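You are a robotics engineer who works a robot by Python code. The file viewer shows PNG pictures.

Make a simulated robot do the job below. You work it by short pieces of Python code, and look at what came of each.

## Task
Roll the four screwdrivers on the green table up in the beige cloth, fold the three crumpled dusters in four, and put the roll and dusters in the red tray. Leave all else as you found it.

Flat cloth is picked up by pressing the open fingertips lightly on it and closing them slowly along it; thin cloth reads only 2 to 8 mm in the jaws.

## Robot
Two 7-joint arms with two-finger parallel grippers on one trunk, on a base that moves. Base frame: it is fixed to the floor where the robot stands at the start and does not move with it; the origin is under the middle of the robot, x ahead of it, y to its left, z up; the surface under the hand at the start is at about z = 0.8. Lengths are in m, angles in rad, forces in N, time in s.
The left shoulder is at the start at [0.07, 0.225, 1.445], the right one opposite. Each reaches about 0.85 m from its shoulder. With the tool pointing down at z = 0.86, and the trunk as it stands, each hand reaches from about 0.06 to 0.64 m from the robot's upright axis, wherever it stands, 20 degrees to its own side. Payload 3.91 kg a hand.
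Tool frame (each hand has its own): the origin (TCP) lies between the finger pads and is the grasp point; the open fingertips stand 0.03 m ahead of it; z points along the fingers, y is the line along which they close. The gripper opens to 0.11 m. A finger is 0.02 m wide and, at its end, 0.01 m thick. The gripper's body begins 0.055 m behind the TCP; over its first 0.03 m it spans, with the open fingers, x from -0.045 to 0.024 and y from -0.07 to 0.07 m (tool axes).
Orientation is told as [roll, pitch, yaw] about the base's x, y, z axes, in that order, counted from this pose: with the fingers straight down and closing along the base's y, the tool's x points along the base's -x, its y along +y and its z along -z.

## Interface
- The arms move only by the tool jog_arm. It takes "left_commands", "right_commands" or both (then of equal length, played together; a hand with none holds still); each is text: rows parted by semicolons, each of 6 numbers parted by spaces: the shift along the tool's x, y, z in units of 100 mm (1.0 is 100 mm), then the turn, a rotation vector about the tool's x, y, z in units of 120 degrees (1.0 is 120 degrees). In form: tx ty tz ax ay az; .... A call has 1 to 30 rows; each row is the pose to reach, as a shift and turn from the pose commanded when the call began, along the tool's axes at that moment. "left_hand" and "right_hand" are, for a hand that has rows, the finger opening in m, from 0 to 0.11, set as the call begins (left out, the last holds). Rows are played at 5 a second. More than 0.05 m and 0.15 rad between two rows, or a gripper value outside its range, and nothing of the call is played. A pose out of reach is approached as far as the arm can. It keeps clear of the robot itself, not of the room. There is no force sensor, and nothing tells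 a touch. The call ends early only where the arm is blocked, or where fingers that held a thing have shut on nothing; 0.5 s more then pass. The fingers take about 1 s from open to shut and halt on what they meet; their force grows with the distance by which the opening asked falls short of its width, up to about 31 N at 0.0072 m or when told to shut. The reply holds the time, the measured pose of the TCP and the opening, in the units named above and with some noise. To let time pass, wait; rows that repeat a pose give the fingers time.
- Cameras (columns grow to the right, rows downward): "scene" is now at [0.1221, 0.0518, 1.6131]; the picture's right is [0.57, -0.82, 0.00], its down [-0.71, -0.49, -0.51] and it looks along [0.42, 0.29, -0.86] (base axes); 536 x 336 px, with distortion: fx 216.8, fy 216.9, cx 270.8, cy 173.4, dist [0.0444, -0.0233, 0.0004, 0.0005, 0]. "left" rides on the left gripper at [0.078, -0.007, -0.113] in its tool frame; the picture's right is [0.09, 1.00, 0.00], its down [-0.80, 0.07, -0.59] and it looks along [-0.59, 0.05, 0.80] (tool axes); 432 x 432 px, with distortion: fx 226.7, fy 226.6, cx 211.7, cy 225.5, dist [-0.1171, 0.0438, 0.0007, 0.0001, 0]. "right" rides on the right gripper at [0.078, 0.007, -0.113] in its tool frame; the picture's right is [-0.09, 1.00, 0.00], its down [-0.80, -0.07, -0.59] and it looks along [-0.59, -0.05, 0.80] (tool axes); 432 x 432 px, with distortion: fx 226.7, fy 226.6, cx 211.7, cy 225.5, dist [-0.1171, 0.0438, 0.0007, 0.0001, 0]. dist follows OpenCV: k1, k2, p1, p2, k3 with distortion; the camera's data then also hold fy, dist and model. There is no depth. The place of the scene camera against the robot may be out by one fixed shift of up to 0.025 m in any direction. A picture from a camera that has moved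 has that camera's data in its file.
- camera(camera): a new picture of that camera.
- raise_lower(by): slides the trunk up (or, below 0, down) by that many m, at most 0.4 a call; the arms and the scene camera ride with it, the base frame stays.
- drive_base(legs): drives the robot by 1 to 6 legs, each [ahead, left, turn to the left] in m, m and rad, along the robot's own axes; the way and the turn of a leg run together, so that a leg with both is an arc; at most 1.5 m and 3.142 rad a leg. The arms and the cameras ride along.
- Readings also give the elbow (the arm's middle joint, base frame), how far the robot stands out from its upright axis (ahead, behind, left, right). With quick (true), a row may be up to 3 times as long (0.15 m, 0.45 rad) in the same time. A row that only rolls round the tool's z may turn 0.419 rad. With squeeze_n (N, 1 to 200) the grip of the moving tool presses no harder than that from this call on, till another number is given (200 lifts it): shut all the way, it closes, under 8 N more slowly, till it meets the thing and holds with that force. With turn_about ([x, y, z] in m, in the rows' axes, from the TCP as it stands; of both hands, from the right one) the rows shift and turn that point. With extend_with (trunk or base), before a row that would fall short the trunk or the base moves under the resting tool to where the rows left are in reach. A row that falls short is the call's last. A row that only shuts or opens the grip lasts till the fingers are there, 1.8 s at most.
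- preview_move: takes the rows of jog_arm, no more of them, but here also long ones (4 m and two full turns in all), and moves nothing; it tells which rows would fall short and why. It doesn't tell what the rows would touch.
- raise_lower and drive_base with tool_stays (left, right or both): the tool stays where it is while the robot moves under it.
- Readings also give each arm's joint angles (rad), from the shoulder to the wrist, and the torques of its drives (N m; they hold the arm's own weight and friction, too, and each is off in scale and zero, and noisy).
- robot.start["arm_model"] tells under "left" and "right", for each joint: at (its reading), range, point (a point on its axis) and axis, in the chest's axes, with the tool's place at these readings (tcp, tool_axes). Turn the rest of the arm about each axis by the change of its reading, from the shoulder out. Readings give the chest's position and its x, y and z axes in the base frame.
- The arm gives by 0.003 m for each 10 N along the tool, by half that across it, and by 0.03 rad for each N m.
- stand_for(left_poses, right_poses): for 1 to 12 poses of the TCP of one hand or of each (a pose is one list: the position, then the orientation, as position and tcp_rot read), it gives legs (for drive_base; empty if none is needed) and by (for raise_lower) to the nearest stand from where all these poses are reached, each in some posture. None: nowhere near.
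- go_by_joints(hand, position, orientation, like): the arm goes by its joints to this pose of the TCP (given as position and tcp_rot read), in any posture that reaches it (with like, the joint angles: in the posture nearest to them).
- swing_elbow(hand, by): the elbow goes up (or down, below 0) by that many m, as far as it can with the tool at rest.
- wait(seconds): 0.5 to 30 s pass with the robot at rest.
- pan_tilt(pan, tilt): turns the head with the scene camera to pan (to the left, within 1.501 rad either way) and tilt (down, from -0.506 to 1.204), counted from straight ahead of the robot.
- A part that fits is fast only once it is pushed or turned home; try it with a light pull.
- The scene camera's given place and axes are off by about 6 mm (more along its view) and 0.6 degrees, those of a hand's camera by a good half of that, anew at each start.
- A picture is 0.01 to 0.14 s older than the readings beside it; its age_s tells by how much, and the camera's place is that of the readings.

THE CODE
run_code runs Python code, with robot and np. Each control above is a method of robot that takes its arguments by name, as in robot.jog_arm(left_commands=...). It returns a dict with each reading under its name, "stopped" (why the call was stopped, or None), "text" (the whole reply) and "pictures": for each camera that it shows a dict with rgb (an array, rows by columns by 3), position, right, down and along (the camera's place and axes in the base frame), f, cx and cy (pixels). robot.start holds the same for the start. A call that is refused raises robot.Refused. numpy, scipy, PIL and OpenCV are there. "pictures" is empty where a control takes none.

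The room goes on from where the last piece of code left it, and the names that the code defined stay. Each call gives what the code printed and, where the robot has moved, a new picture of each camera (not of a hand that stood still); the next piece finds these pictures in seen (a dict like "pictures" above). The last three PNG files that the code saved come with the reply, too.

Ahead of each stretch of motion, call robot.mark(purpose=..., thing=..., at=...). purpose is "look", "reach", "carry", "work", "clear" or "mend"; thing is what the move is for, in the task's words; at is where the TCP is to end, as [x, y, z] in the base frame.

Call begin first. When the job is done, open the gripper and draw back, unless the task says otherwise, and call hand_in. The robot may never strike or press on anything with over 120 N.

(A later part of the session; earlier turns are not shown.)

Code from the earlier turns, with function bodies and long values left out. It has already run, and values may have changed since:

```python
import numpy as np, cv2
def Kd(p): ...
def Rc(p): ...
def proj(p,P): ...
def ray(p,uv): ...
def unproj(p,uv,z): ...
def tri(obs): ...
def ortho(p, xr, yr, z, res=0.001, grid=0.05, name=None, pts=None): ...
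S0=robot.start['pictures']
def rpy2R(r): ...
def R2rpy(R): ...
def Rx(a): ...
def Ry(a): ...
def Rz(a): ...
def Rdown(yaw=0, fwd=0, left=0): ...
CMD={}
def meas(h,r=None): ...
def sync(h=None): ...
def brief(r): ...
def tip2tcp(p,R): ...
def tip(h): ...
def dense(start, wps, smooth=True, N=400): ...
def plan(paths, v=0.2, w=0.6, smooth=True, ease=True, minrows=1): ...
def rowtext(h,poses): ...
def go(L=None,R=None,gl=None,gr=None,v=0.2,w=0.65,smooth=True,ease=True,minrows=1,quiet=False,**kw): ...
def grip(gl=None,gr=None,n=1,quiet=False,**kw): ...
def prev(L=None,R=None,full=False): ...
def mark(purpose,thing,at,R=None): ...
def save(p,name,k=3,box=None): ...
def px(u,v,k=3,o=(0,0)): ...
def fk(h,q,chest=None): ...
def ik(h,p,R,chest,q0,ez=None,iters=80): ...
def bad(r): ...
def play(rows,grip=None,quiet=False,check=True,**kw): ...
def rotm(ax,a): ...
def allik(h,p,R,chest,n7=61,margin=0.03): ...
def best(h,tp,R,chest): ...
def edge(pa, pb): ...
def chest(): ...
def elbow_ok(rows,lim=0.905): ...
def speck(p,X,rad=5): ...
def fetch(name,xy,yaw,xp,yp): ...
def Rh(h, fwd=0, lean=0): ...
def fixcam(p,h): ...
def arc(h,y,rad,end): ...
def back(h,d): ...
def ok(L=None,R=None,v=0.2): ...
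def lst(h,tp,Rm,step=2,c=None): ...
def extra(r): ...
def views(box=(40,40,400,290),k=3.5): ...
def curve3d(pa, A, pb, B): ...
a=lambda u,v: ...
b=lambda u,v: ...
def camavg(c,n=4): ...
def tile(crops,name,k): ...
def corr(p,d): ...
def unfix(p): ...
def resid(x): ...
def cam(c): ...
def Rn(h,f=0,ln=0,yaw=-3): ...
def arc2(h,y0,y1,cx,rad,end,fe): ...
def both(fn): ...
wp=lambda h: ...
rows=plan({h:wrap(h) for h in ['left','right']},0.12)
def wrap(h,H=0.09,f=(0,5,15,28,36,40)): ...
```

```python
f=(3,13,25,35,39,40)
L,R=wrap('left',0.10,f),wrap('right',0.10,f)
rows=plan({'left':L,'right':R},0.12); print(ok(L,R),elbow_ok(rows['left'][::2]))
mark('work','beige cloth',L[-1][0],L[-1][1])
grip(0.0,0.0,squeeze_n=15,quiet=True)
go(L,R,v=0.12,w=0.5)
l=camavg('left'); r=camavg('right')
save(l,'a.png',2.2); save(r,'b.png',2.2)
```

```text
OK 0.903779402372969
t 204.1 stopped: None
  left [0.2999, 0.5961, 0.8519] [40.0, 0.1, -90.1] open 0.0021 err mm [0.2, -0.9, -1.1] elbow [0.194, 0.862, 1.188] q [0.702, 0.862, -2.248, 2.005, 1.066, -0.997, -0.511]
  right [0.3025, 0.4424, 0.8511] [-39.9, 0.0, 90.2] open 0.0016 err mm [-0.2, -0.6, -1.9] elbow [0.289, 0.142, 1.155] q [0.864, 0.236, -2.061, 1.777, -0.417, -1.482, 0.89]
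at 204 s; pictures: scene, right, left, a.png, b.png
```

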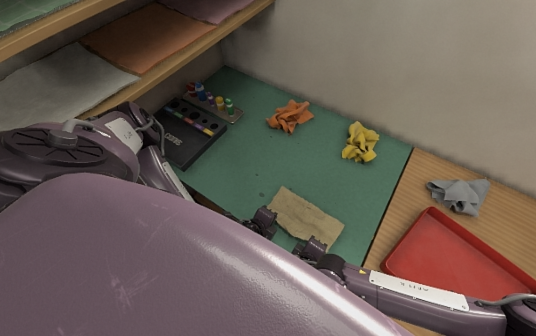

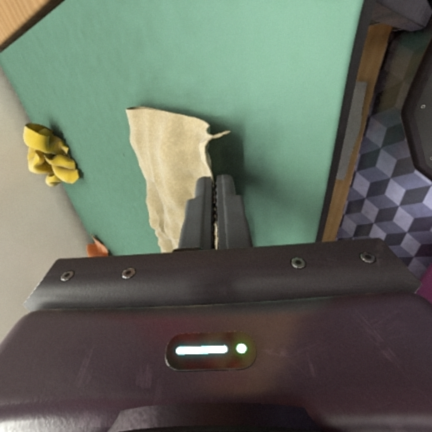

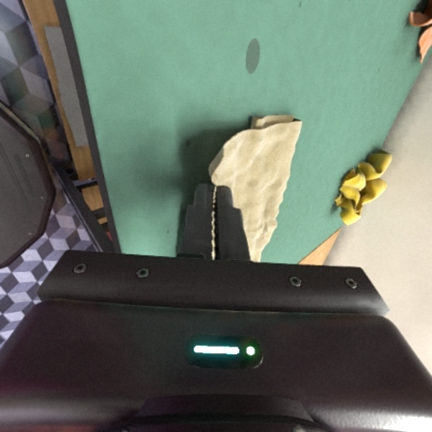

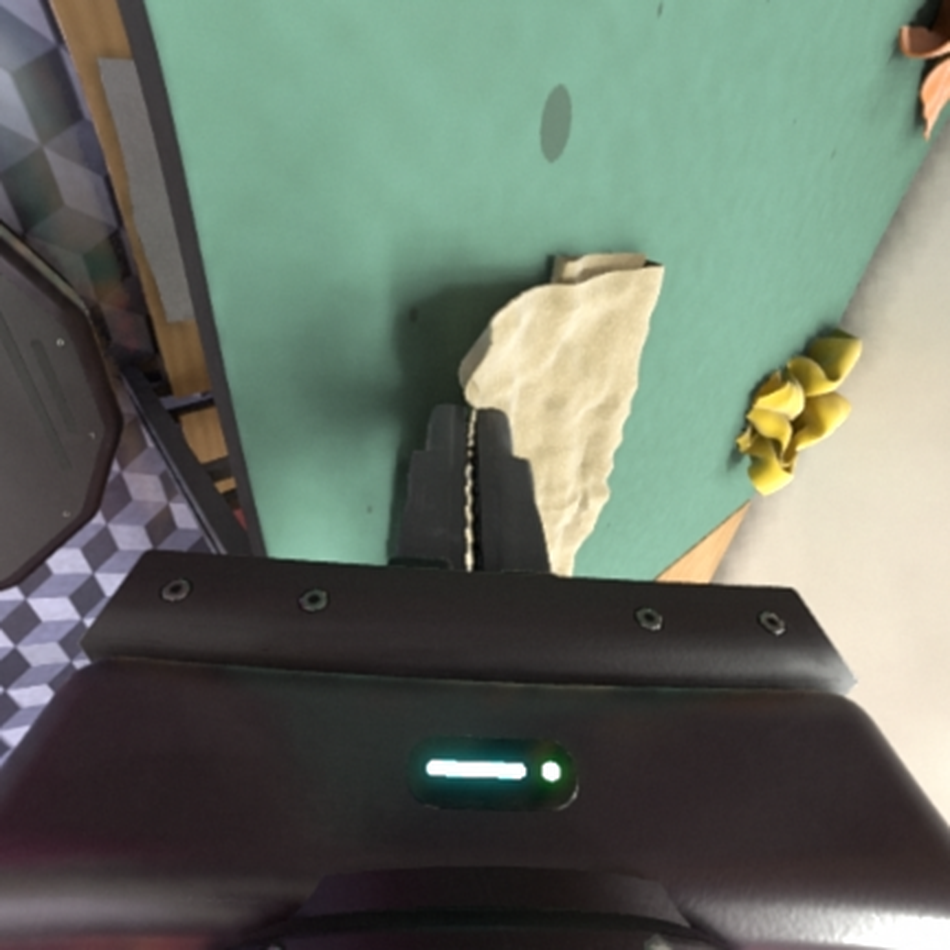

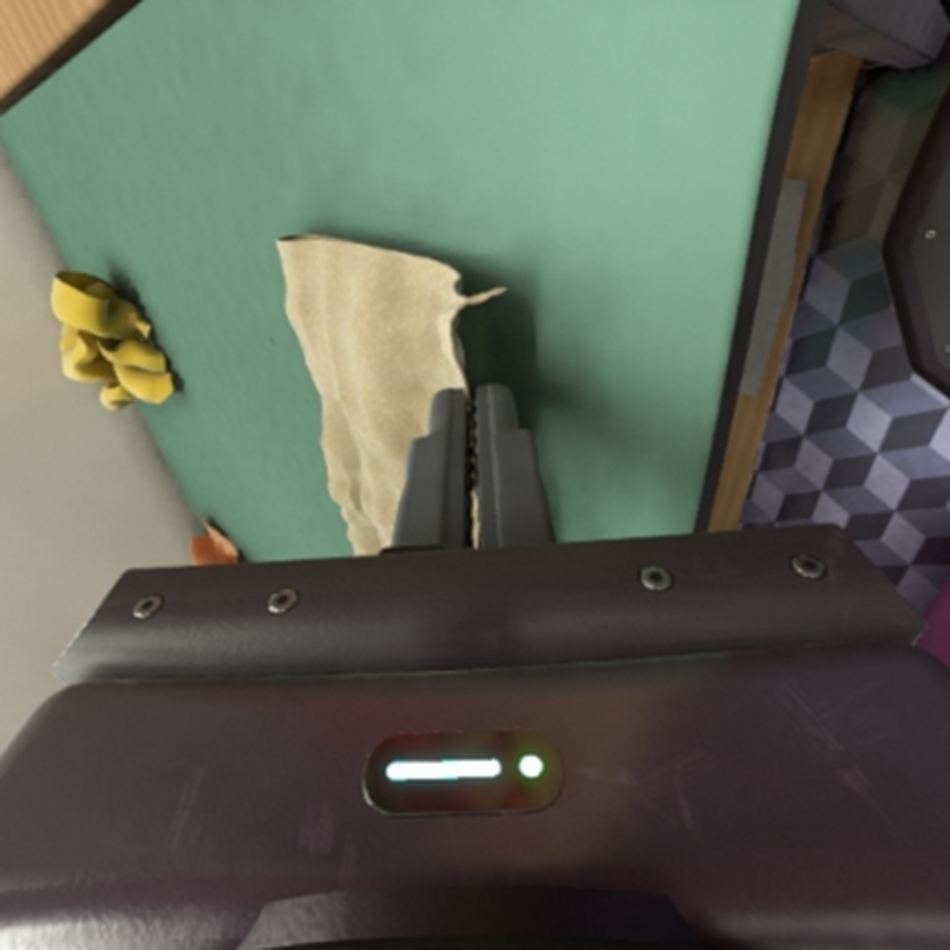

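```python
s=camavg('scene')
ortho(l,(0.27,0.50),(0.36,0.70),0.803,0.0004,0.02,'a.png'); ortho(r,(0.27,0.50),(0.36,0.70),0.803,0.0004,0.02,'b.png'); ortho(s,(0.27,0.50),(0.36,0.70),0.803,0.0004,0.02,'c.png')
```

```text
at 204 s; pictures: a.png, b.png, c.png
```

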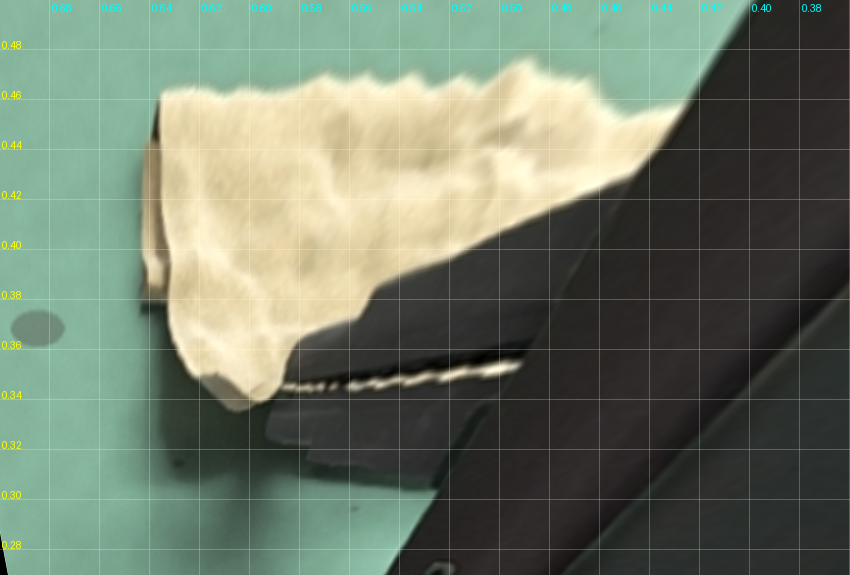

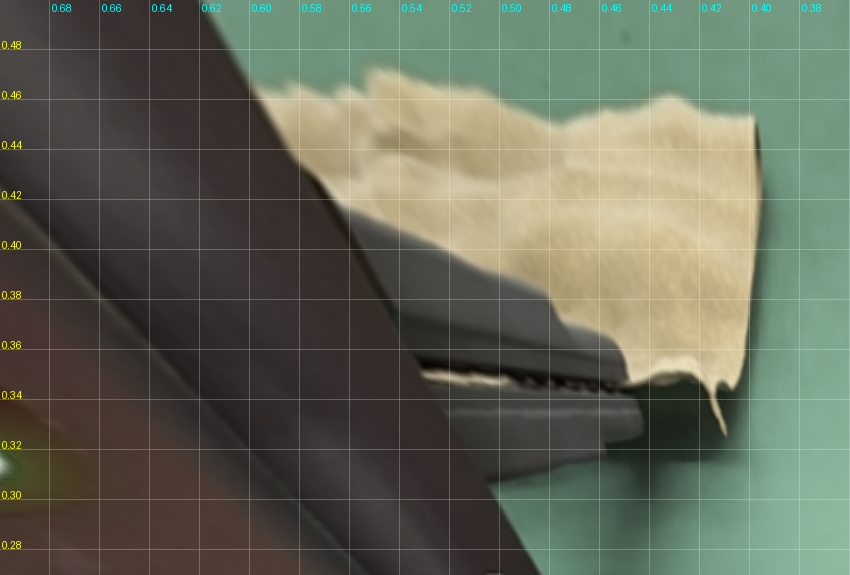

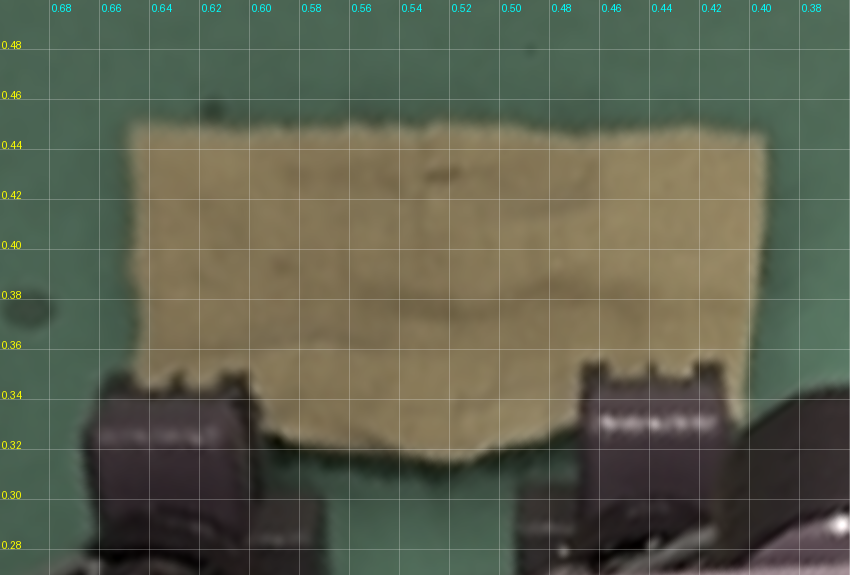

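```python
L=[((0.311,0.597,0.826),Rn('left',40,0,0)),((0.306,0.597,0.817),Rn('left',40,0,0))]
R=[((0.314,0.443,0.826),Rn('right',40,0,0)),((0.309,0.443,0.817),Rn('right',40,0,0))]
print(ok(L,R))
mark('work','beige cloth',L[-1][0],L[-1][1])
go(L,R,v=0.05)
l=camavg('left'); r=camavg('right');s=camavg('scene')
save(l,'a.png',3,(100,60,380,300)); save(r,'b.png',3,(60,60,340,300)); ortho(s,(0.27,0.50),(0.36,0.70),0.803,0.0004,0.02,'c.png')
```

```text
OK
t 205.3 stopped: None
  left [0.2869, 0.5965, 0.8384] [40.1, 0.2, -90.0] open 0.0021 err mm [0.2, -0.5, -1.6] elbow [0.1691, 0.862, 1.173] q [0.553, 0.867, -2.131, 1.96, 1.093, -0.937, -0.585]
  right [0.2897, 0.4423, 0.8387] [-39.9, 0.0, 90.2] open 0.0016 err mm [-0.0, -0.7, -1.3] elbow [0.289, 0.152, 1.152] q [0.86, 0.201, -2.117, 1.745, -0.391, -1.484, 0.922]
at 205 s; pictures: scene, right, left, a.png, b.png, c.png
```

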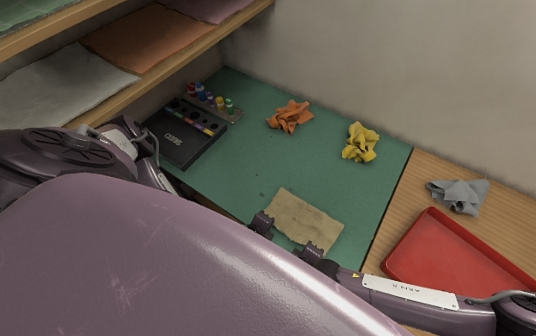

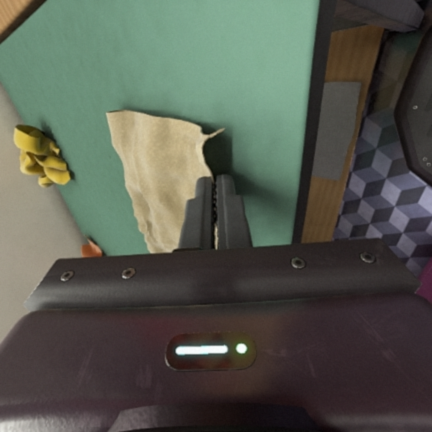

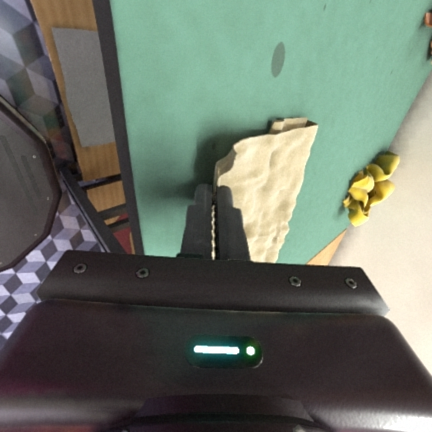

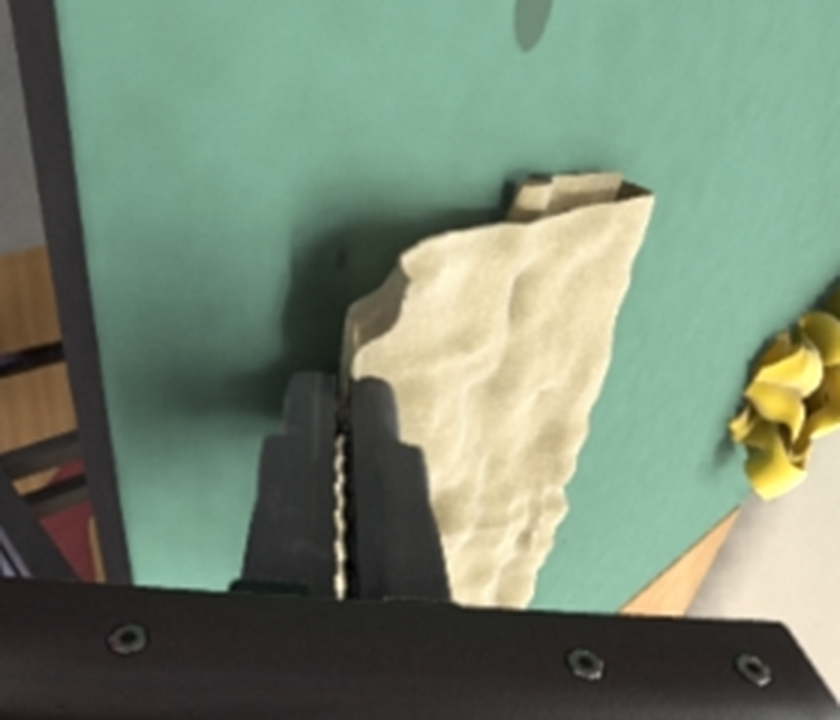

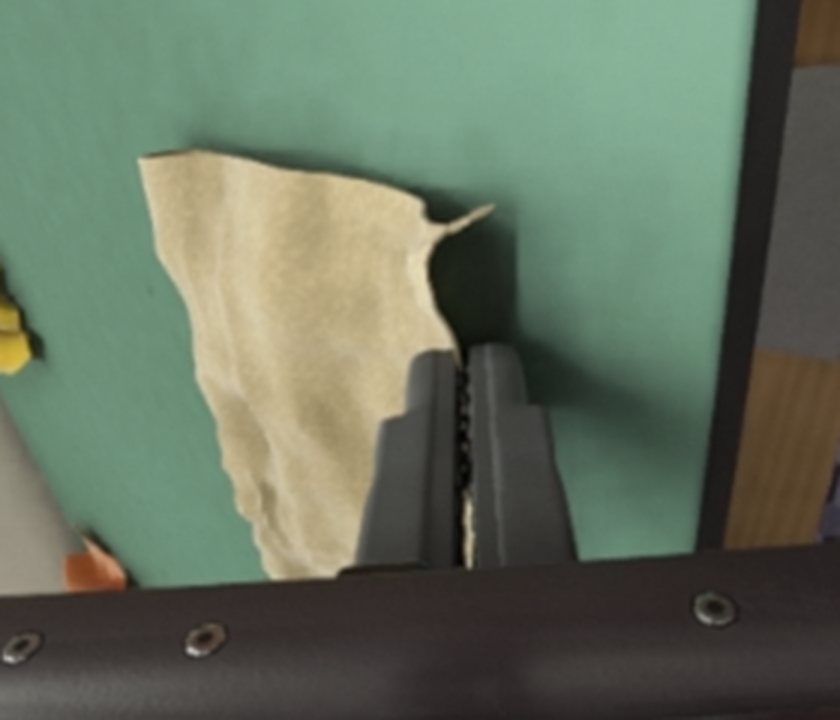

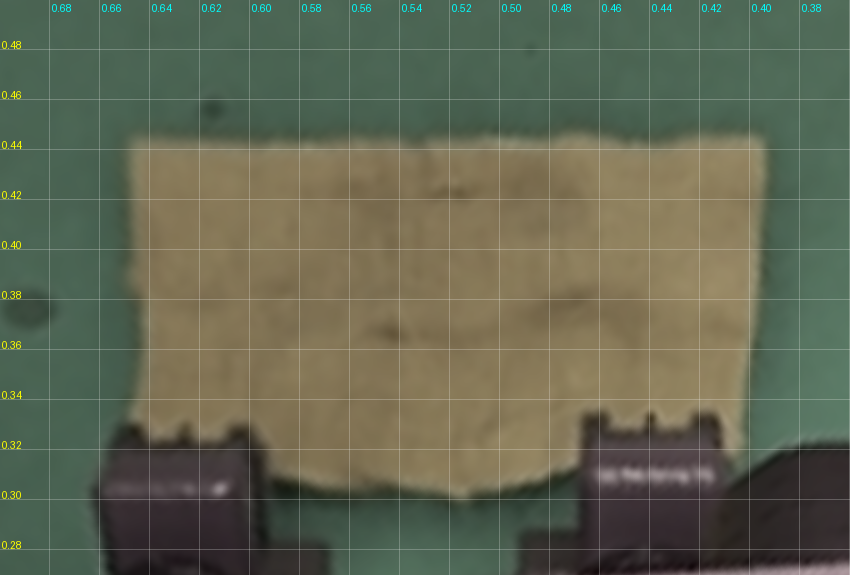

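```python
def out(h):
    y={'left':0.597,'right':0.443}[h]; y2={'left':0.622,'right':0.418}[h]
    p0=tip(h)
    return [(p0+[-0.018,0,0.008],Rn(h,40,0,0)),(p0+[-0.022,0,0.035],Rn(h,36,0,0)),((0.33,(y+y2)/2,0.875),Rn(h,20,0,0)),((0.398,y2,0.868),Rn(h,0,0,0))]
L,R=out('left'),out('right')
rows=plan({'left':L,'right':R},0.12); print(ok(L,R),elbow_ok(rows['left'][::2]),elbow_ok(rows['left'][-1:]))
print(ok(L+[((0.398,0.622,0.7987),Rn('left',0,0,0))],R+[((0.398,0.418,0.7987),Rn('right',0,0,0))]))
for x,z in [(0.40,0.8),(0.40,0.87),(0.33,0.83),(0.31,0.81)]:
    print(x,z,elbow_ok([(tip2tcp(np.array([x,0.622,z]),Rn('left',0,0,0)),Rn('left',0,0,0))]))
```

```text
OK 0.9085872479590607 0.8535884685574002
OK
0.4 0.8 0.836504826642695
0.4 0.87 0.8530394826195973
0.33 0.83 0.870559975425155
0.31 0.81 0.8723636588989323
at 205 s; pictures: scene
```

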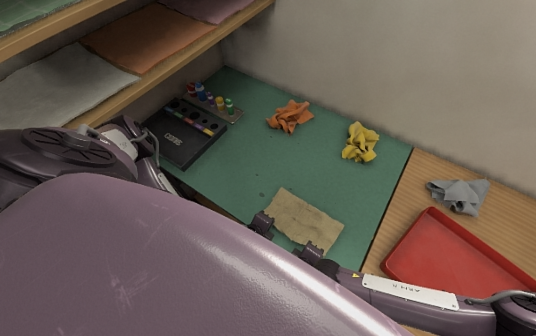

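```python
mark('clear','beige cloth',L[1][0],L[1][1])
grip(0.018,0.018,quiet=True)
go(L[:2],R[:2],v=0.1,quiet=True)
mark('reach','roll',L[-1][0],L[-1][1])
go(L[2:],R[2:],gl=0.092,gr=0.092,v=0.15,w=0.6)
l=camavg('left'); r=camavg('right');s=camavg('scene'); l1,r1=l,r
ortho(l,(0.27,0.50),(0.36,0.70),0.803,0.0004,0.02,'a.png'); ortho(r,(0.27,0.50),(0.36,0.70),0.803,0.0004,0.02,'b.png')
```

```text
t 210.2 stopped: None
  left [0.3978, 0.6217, 0.8973] [-0.1, 0.0, -89.8] open 0.092 err mm [-0.2, -0.3, -0.7] elbow [0.227, 0.851, 1.202] q [0.764, 0.817, -1.183, 1.749, -1.412, -0.557, 0.782]
  right [0.3986, 0.4166, 0.8969] [-0.4, -0.2, 90.3] open 0.0918 err mm [0.6, -1.4, -1.1] elbow [0.097, 0.239, 1.058] q [0.03, -0.124, -0.393, 1.627, -0.719, -1.73, -0.466]
at 210 s; pictures: scene, right, left, a.png, b.png
```

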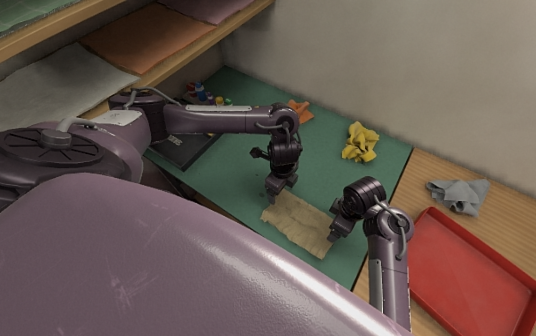

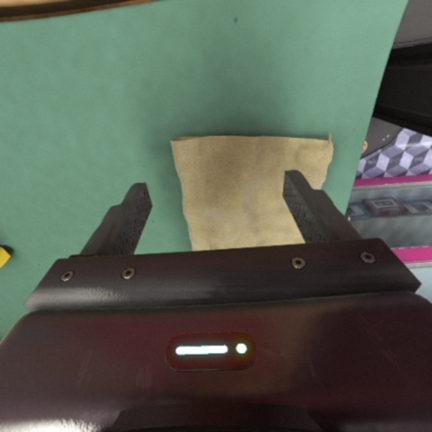

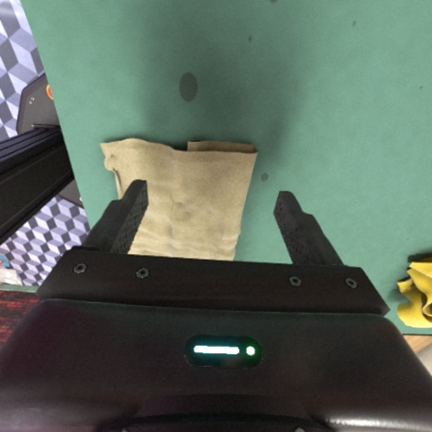

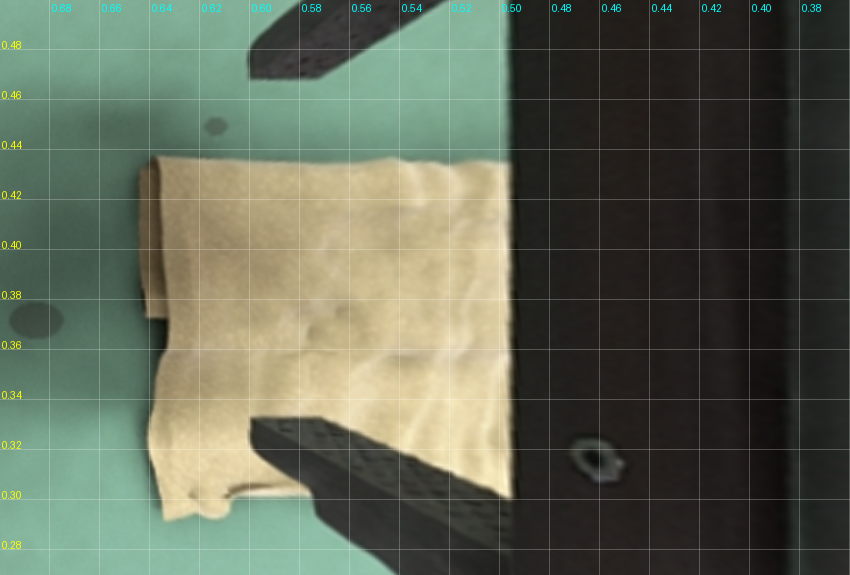

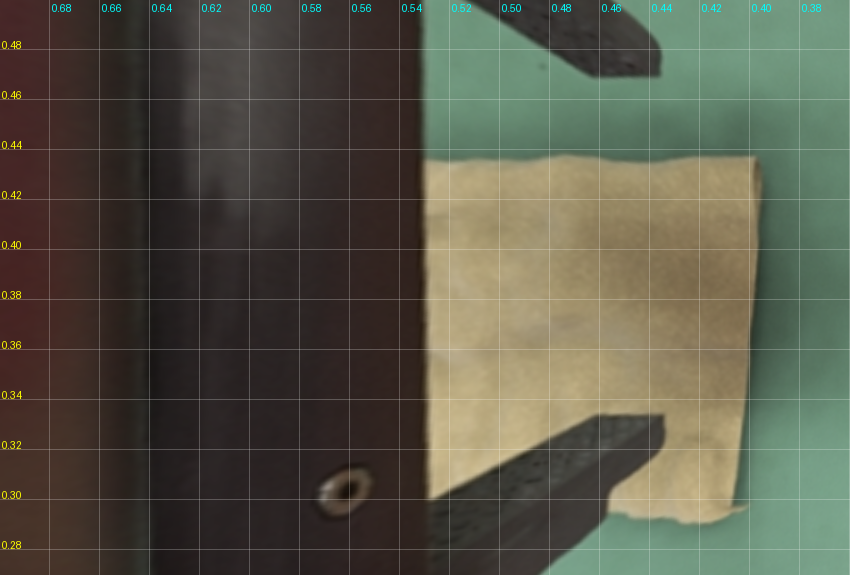

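```python
YE={'left':0.621,'right':0.418}
wp=lambda h:[((0.401,YE[h],0.812),Rn(h,-1,0,0)),((0.401,YE[h],0.7993),Rn(h,-1,0,0))]
mark('reach','roll',wp('left')[-1][0],wp('left')[-1][1])
go(**both(wp),v=0.08)
l=camavg('left'); r=camavg('right')
save(l,'a.png',3,(60,80,360,300)); save(r,'b.png',3,(60,80,360,300))
```

```text
t 211.9 stopped: None
  left [0.4015, 0.6206, 0.8306] [-0.6, 0.3, -89.7] open 0.0915 err mm [-0.0, -0.4, 1.3] elbow [0.232, 0.835, 1.187] q [0.749, 0.749, -1.314, 1.553, -1.197, -0.559, 0.623]
  right [0.4022, 0.4169, 0.8309] [0.6, 0.1, 90.3] open 0.0915 err mm [0.7, -1.1, 1.6] elbow [0.122, 0.214, 1.058] q [0.115, -0.033, -0.492, 1.41, -0.667, -1.524, -0.417]
at 212 s; pictures: scene, right, left, a.png, b.png
```

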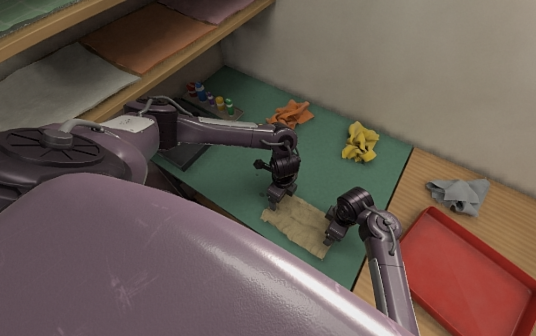

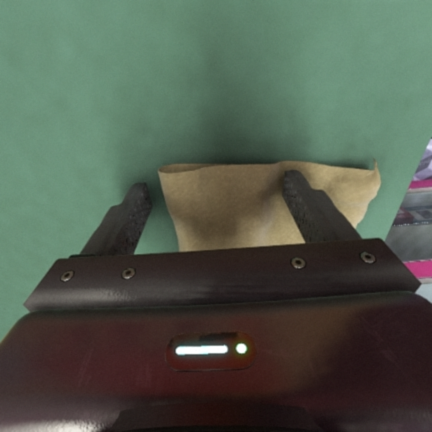

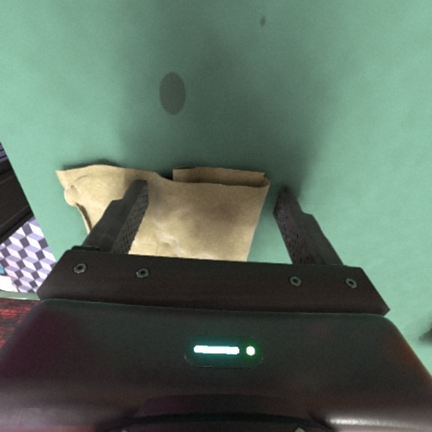

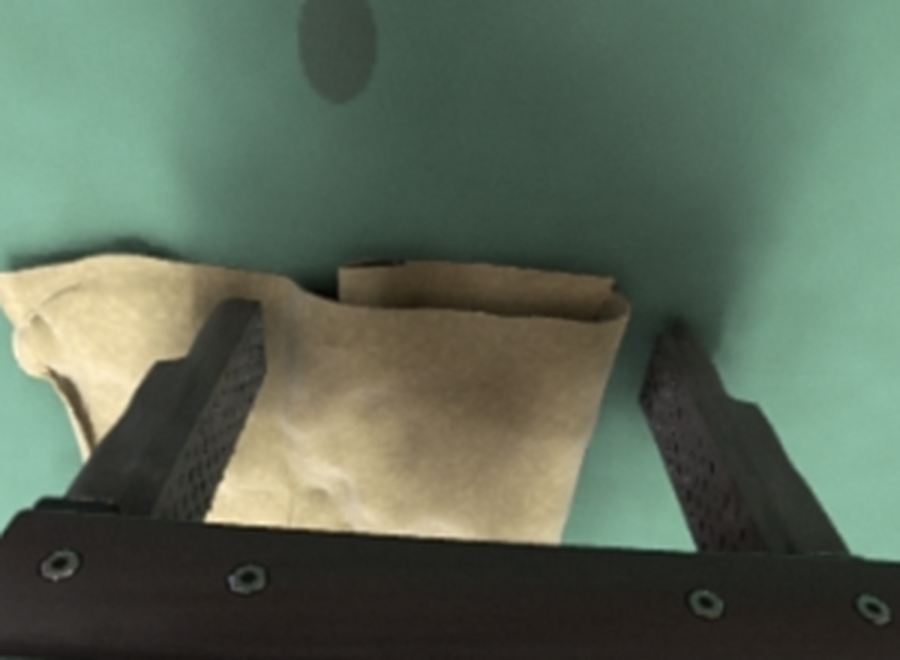

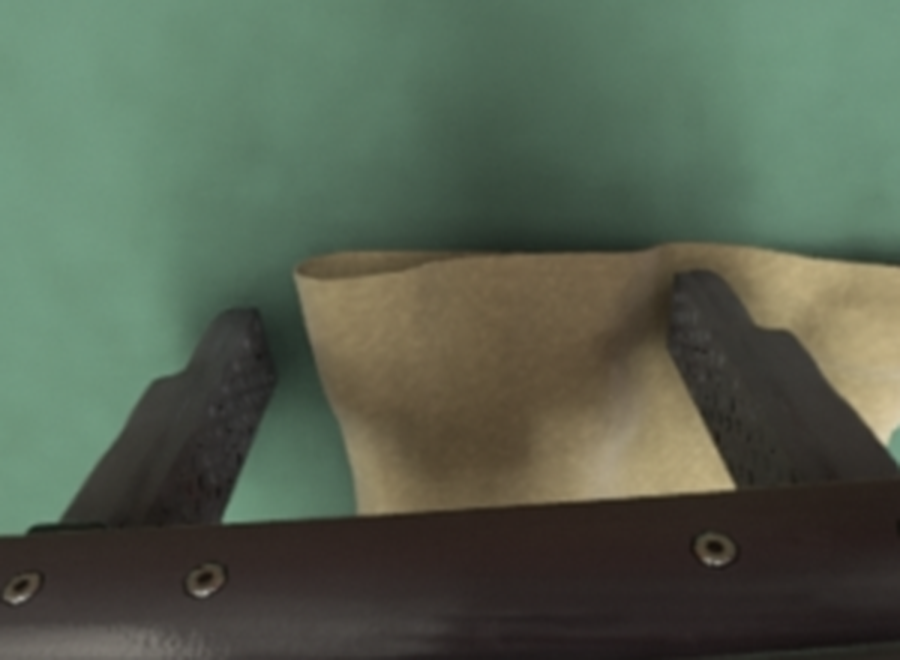

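```python
mark('work','roll',tip('left'),CMD['left'][1])
r=grip(0.036,0.036,squeeze_n=6)
l=camavg('left'); r=camavg('right');s=camavg('scene')
save(l,'a.png',3,(60,80,360,300)); save(r,'b.png',3,(60,80,360,300)); ortho(s,(0.27,0.50),(0.36,0.70),0.803,0.0004,0.02,'c.png')
```

```text
t 216.8 stopped: None
  left [0.4004, 0.6201, 0.8306] [-1.2, 0.2, -90.0] open 0.0361 err mm [-1.1, -0.9, 1.3] elbow [0.233, 0.834, 1.186] q [0.75, 0.745, -1.312, 1.546, -1.208, -0.552, 0.621]
  right [0.4017, 0.4176, 0.831] [1.2, -0.2, 90.0] open 0.0352 err mm [0.2, -0.4, 1.7] elbow [0.122, 0.217, 1.058] q [0.113, -0.045, -0.476, 1.403, -0.67, -1.531, -0.422]
at 217 s; pictures: scene, right, left, a.png, b.png, c.png
```

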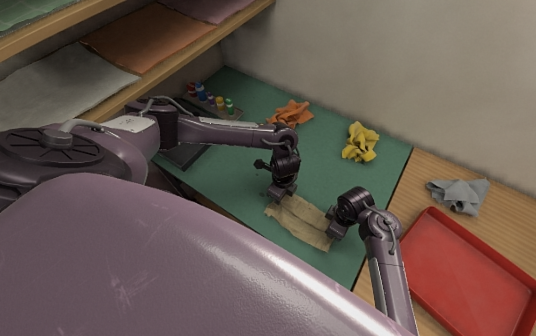

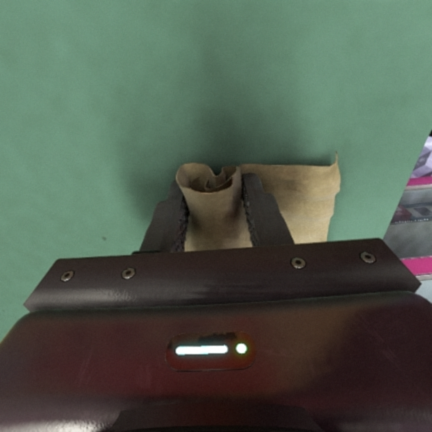

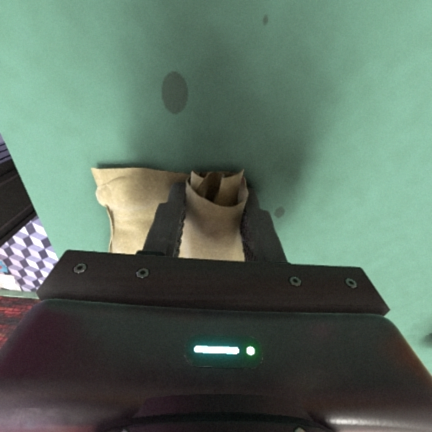

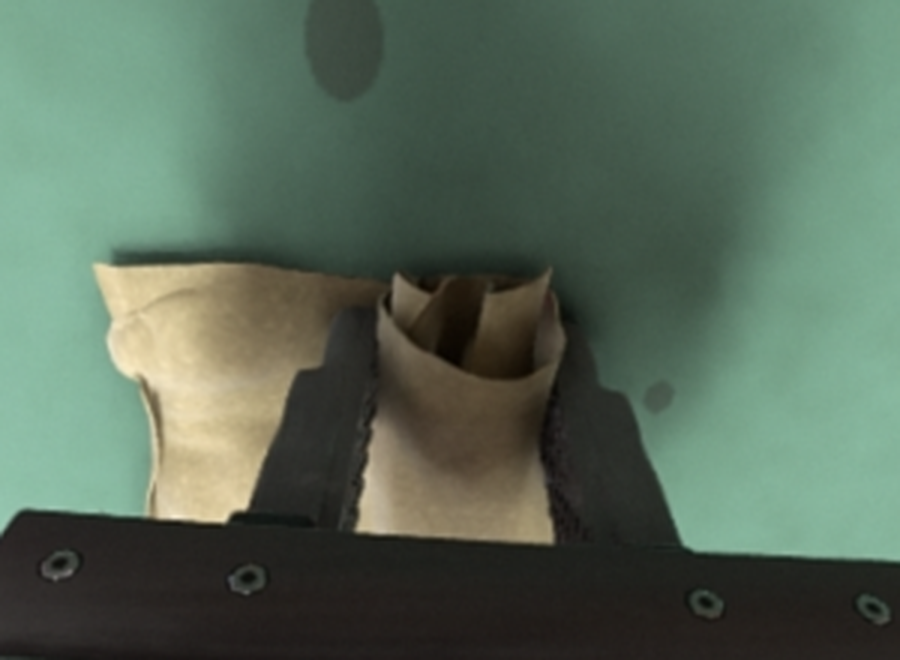

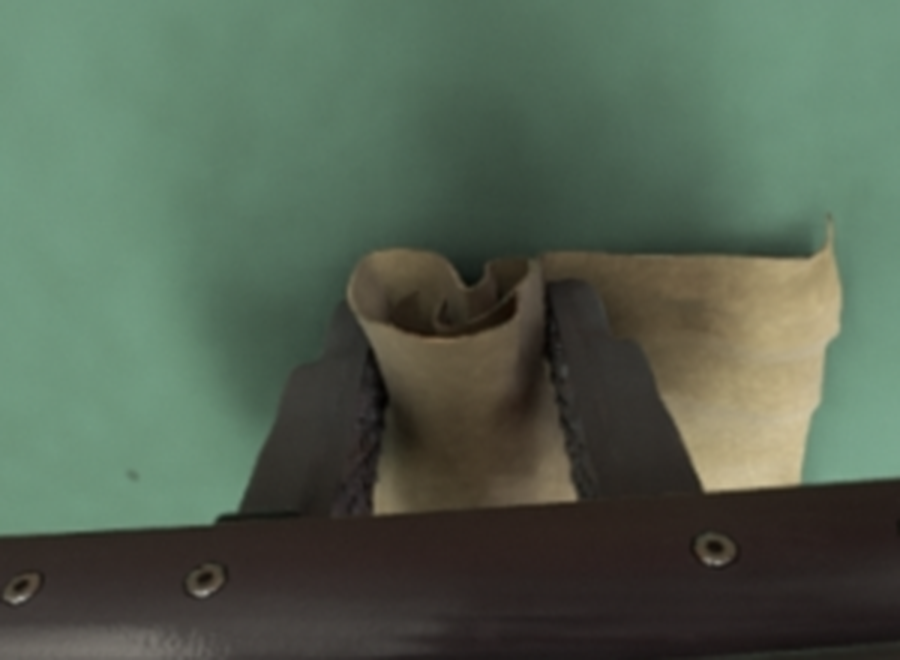

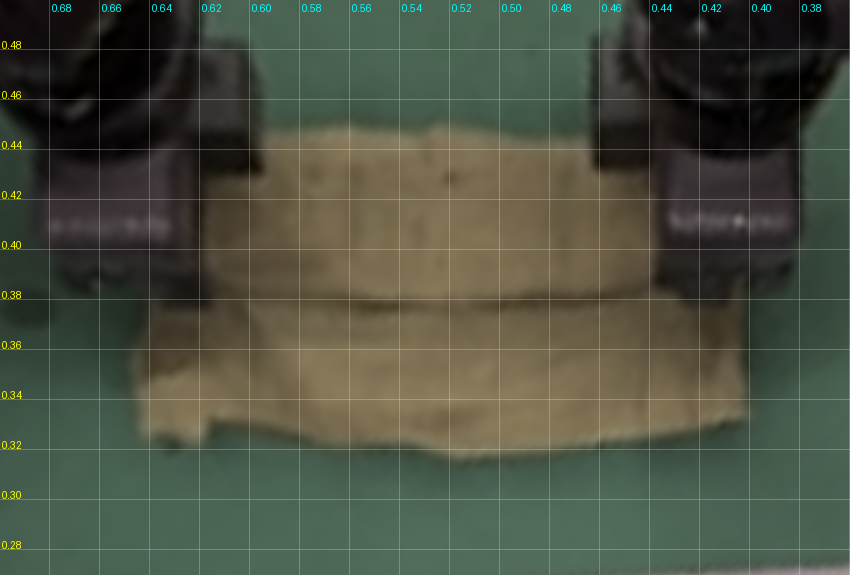

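```python
r=grip(0.0,0.0,squeeze_n=7)
l=camavg('left'); r=camavg('right');s=camavg('scene')
save(l,'a.png',3,(60,80,360,300)); save(r,'b.png',3,(60,80,360,300)); ortho(s,(0.27,0.50),(0.36,0.70),0.803,0.0004,0.02,'c.png')
```

```text
t 219.8 stopped: None
  left [0.3994, 0.62, 0.8309] [-1.4, 0.1, -90.1] open 0.0087 err mm [-2.1, -1.0, 1.6] elbow [0.233, 0.834, 1.186] q [0.75, 0.744, -1.311, 1.543, -1.211, -0.546, 0.616]
  right [0.4005, 0.4177, 0.8313] [1.0, -0.1, 90.4] open 0.0103 err mm [-1.0, -0.3, 2.0] elbow [0.122, 0.217, 1.058] q [0.113, -0.042, -0.482, 1.403, -0.672, -1.529, -0.424]
at 220 s; pictures: scene, right, left, a.png, b.png, c.png
```

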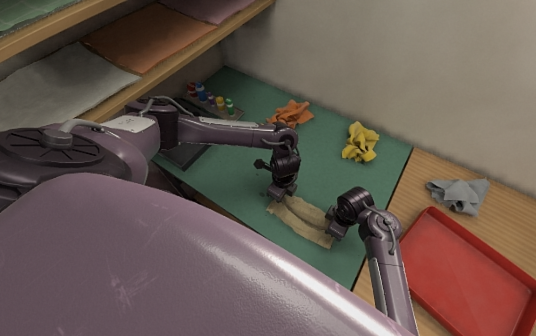

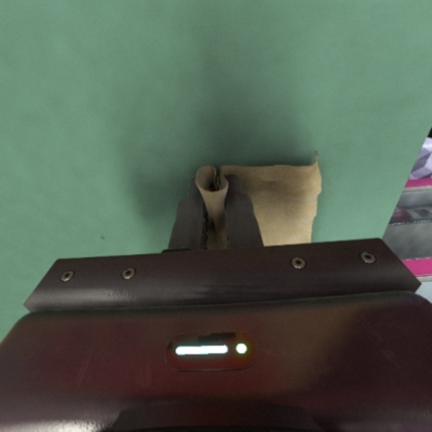

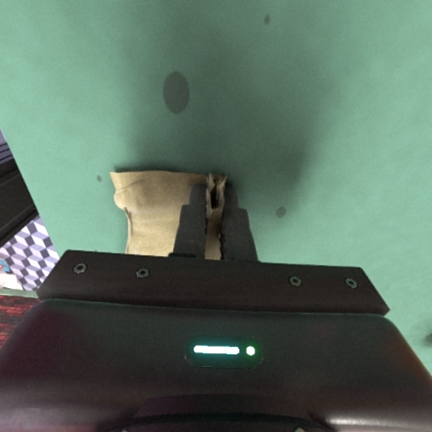

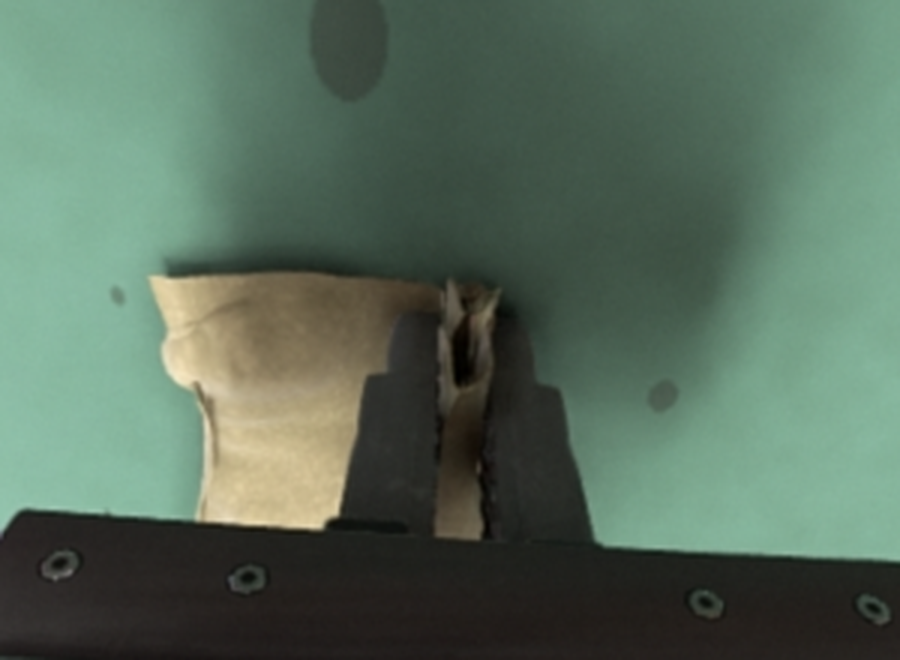

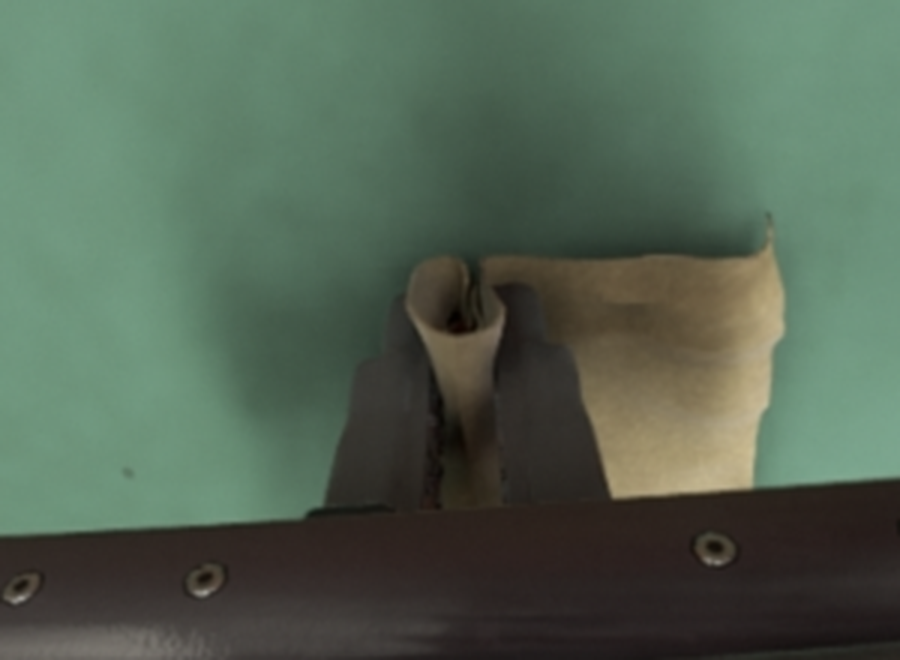

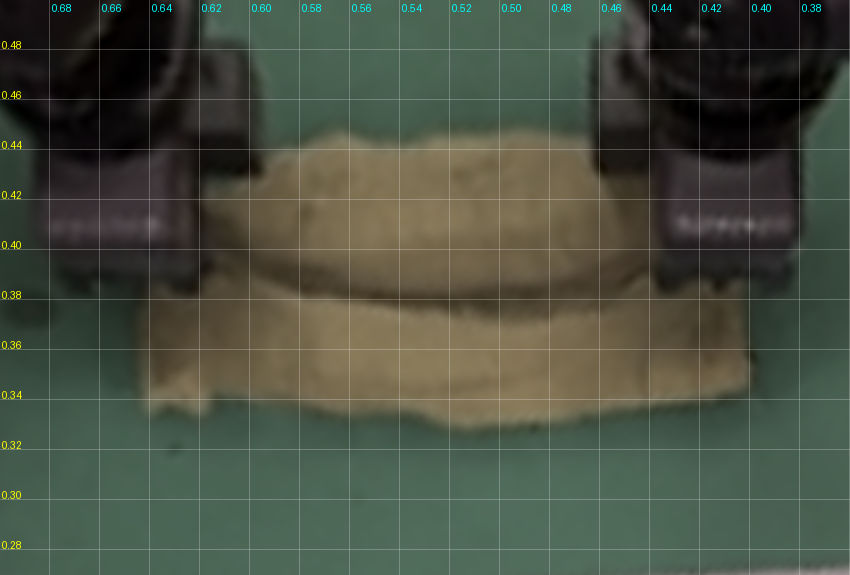

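```python
YE={'left':0.620,'right':0.419}
wp=lambda h:[((0.401,YE[h],0.82),Rn(h,-1,0,0)),((0.405,YE[h],0.872),Rn(h,-3,0,0))]
print(ok(**both(wp)))
mark('work','roll',wp('left')[-1][0],wp('left')[-1][1])
grip(0.0,0.0,squeeze_n=16)
go(**both(wp),v=0.06)
l=camavg('left'); r=camavg('right');s=camavg('scene')
save(l,'a.png',3,(60,60,360,300)); save(r,'b.png',3,(60,60,360,300)); save(s,'c.png',6,(230,140,380,280))
```

```text
OK
t 220.6 stopped: None
  left [0.4005, 0.6197, 0.8309] [-1.2, -0.2, -90.2] open 0.0062 err mm [-1.0, -1.3, 1.6] elbow [0.233, 0.834, 1.186] q [0.75, 0.745, -1.309, 1.543, -1.204, -0.543, 0.611]
  right [0.4005, 0.4179, 0.8313] [1.0, -0.1, 90.2] open 0.0041 err mm [-1.0, -0.1, 2.0] elbow [0.122, 0.217, 1.058] q [0.113, -0.044, -0.482, 1.403, -0.67, -1.529, -0.422]
t 223.2 stopped: None
  left [0.4065, 0.6197, 0.9011] [-2.7, 0.2, -89.8] open 0.006 err mm [-0.1, -0.3, -0.9] elbow [0.254, 0.847, 1.228] q [0.955, 0.801, -1.393, 1.705, -1.374, -0.419, 0.829]
  right [0.4075, 0.4179, 0.9012] [2.8, 0.0, 90.3] open 0.0041 err mm [0.9, -1.1, -0.8] elbow [0.104, 0.242, 1.059] q [0.054, -0.131, -0.433, 1.609, -0.389, -1.77, -0.747]
at 224 s; pictures: scene, right, left, a.png, b.png, c.png
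```

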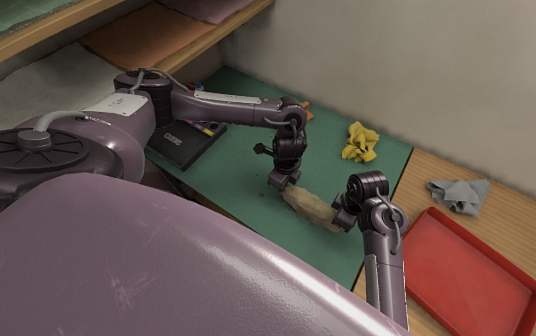

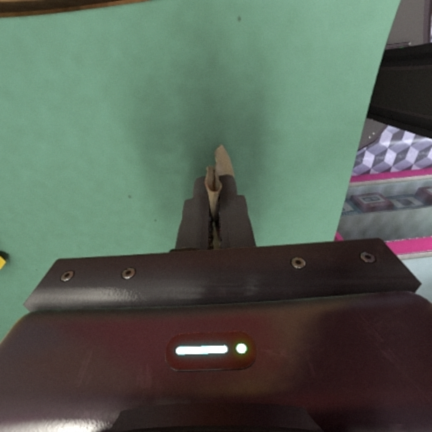

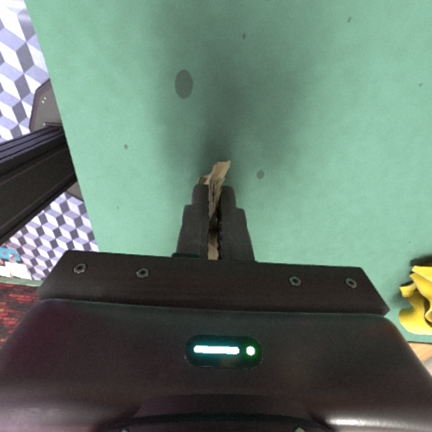

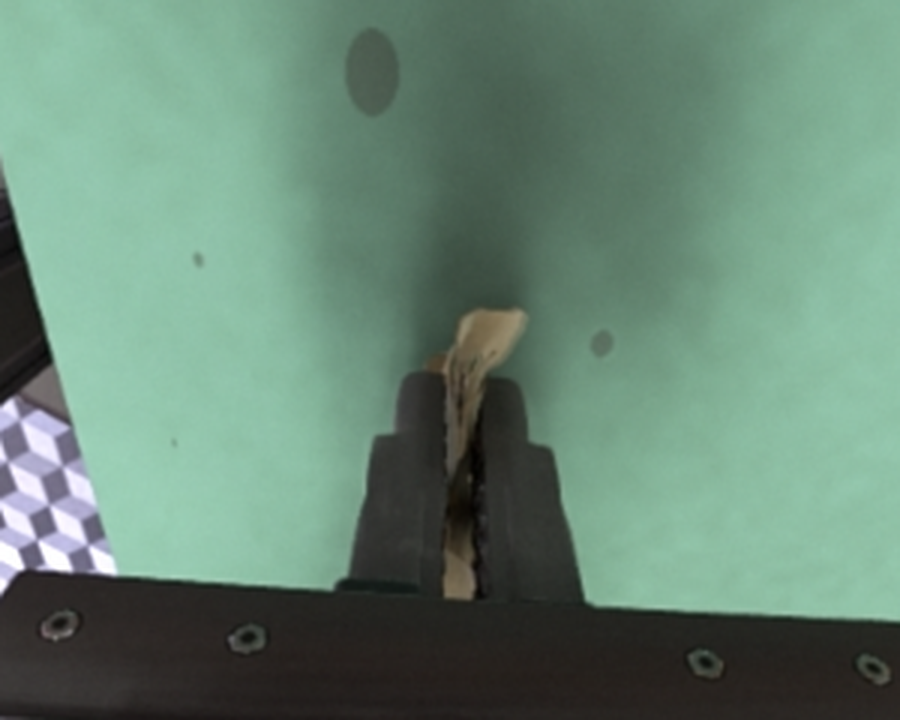

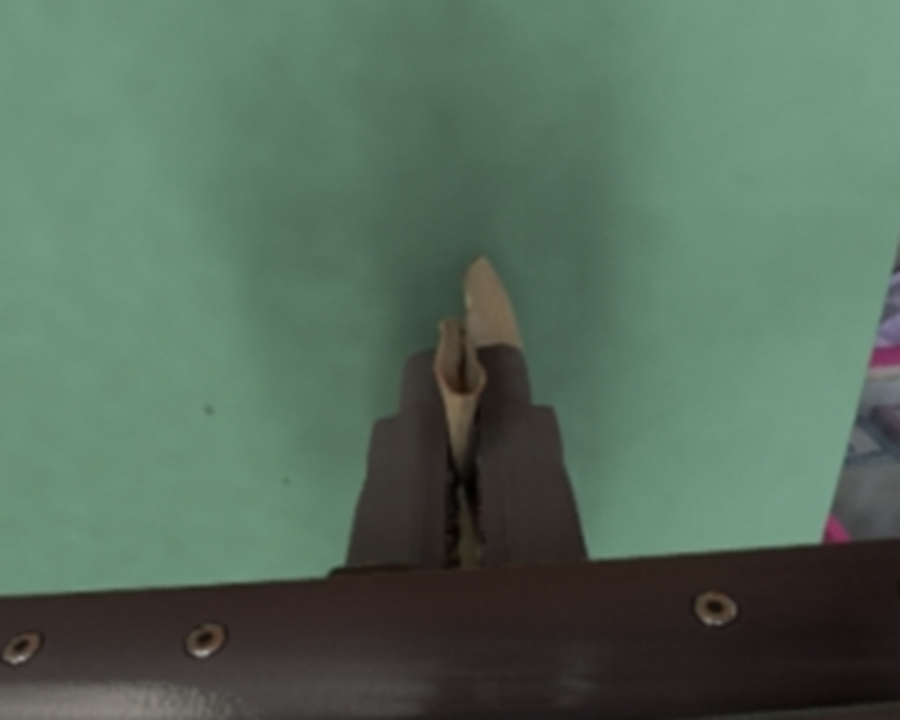

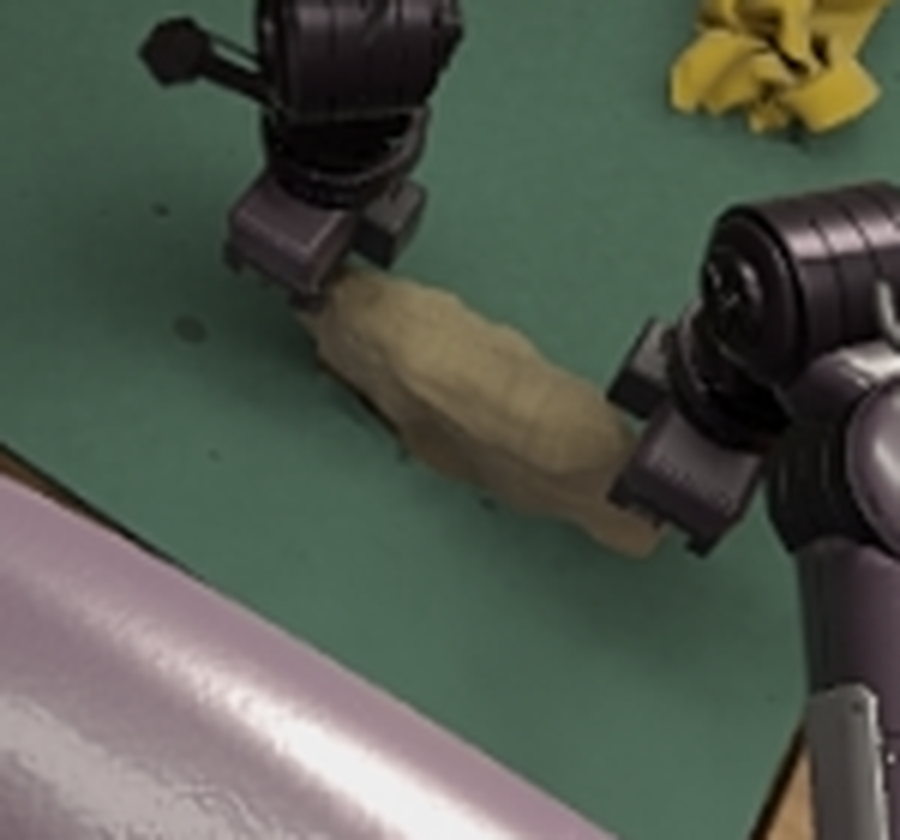

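```python
print(S0.keys())
ortho(S0['scene'],(0.2,0.92),(-0.6,0.6),0.80,0.001,0.05,'a.png')
ortho(r,(0.2,0.55),(0.1,0.5),0.80,0.0005,0.02,'b.png')
def lay(h,yc=0.40):
    y=yc+(0.1005 if h=='left' else -0.1005); y0=YE[h]
    return [((0.402,(y+y0)/2,0.880),Rn(h,-3,0,0)),((0.395,y,0.866),Rn(h,-3,0,0)),((0.360,y,0.835),Rn(h,-4,0,0)),((0.328,y,0.815),Rn(h,-4,0,0)),((0.315,y,0.805),Rn(h,-4,0,0))]
for yc in [0.52,0.46,0.40]:
    print(yc,ok(lay('left',yc),lay('right',yc)))
```

```text
dict_keys(['scene', 'right', 'left'])
0.52 OK
0.46 OK
0.4 OK
at 224 s; pictures: scene, a.png, b.png
```

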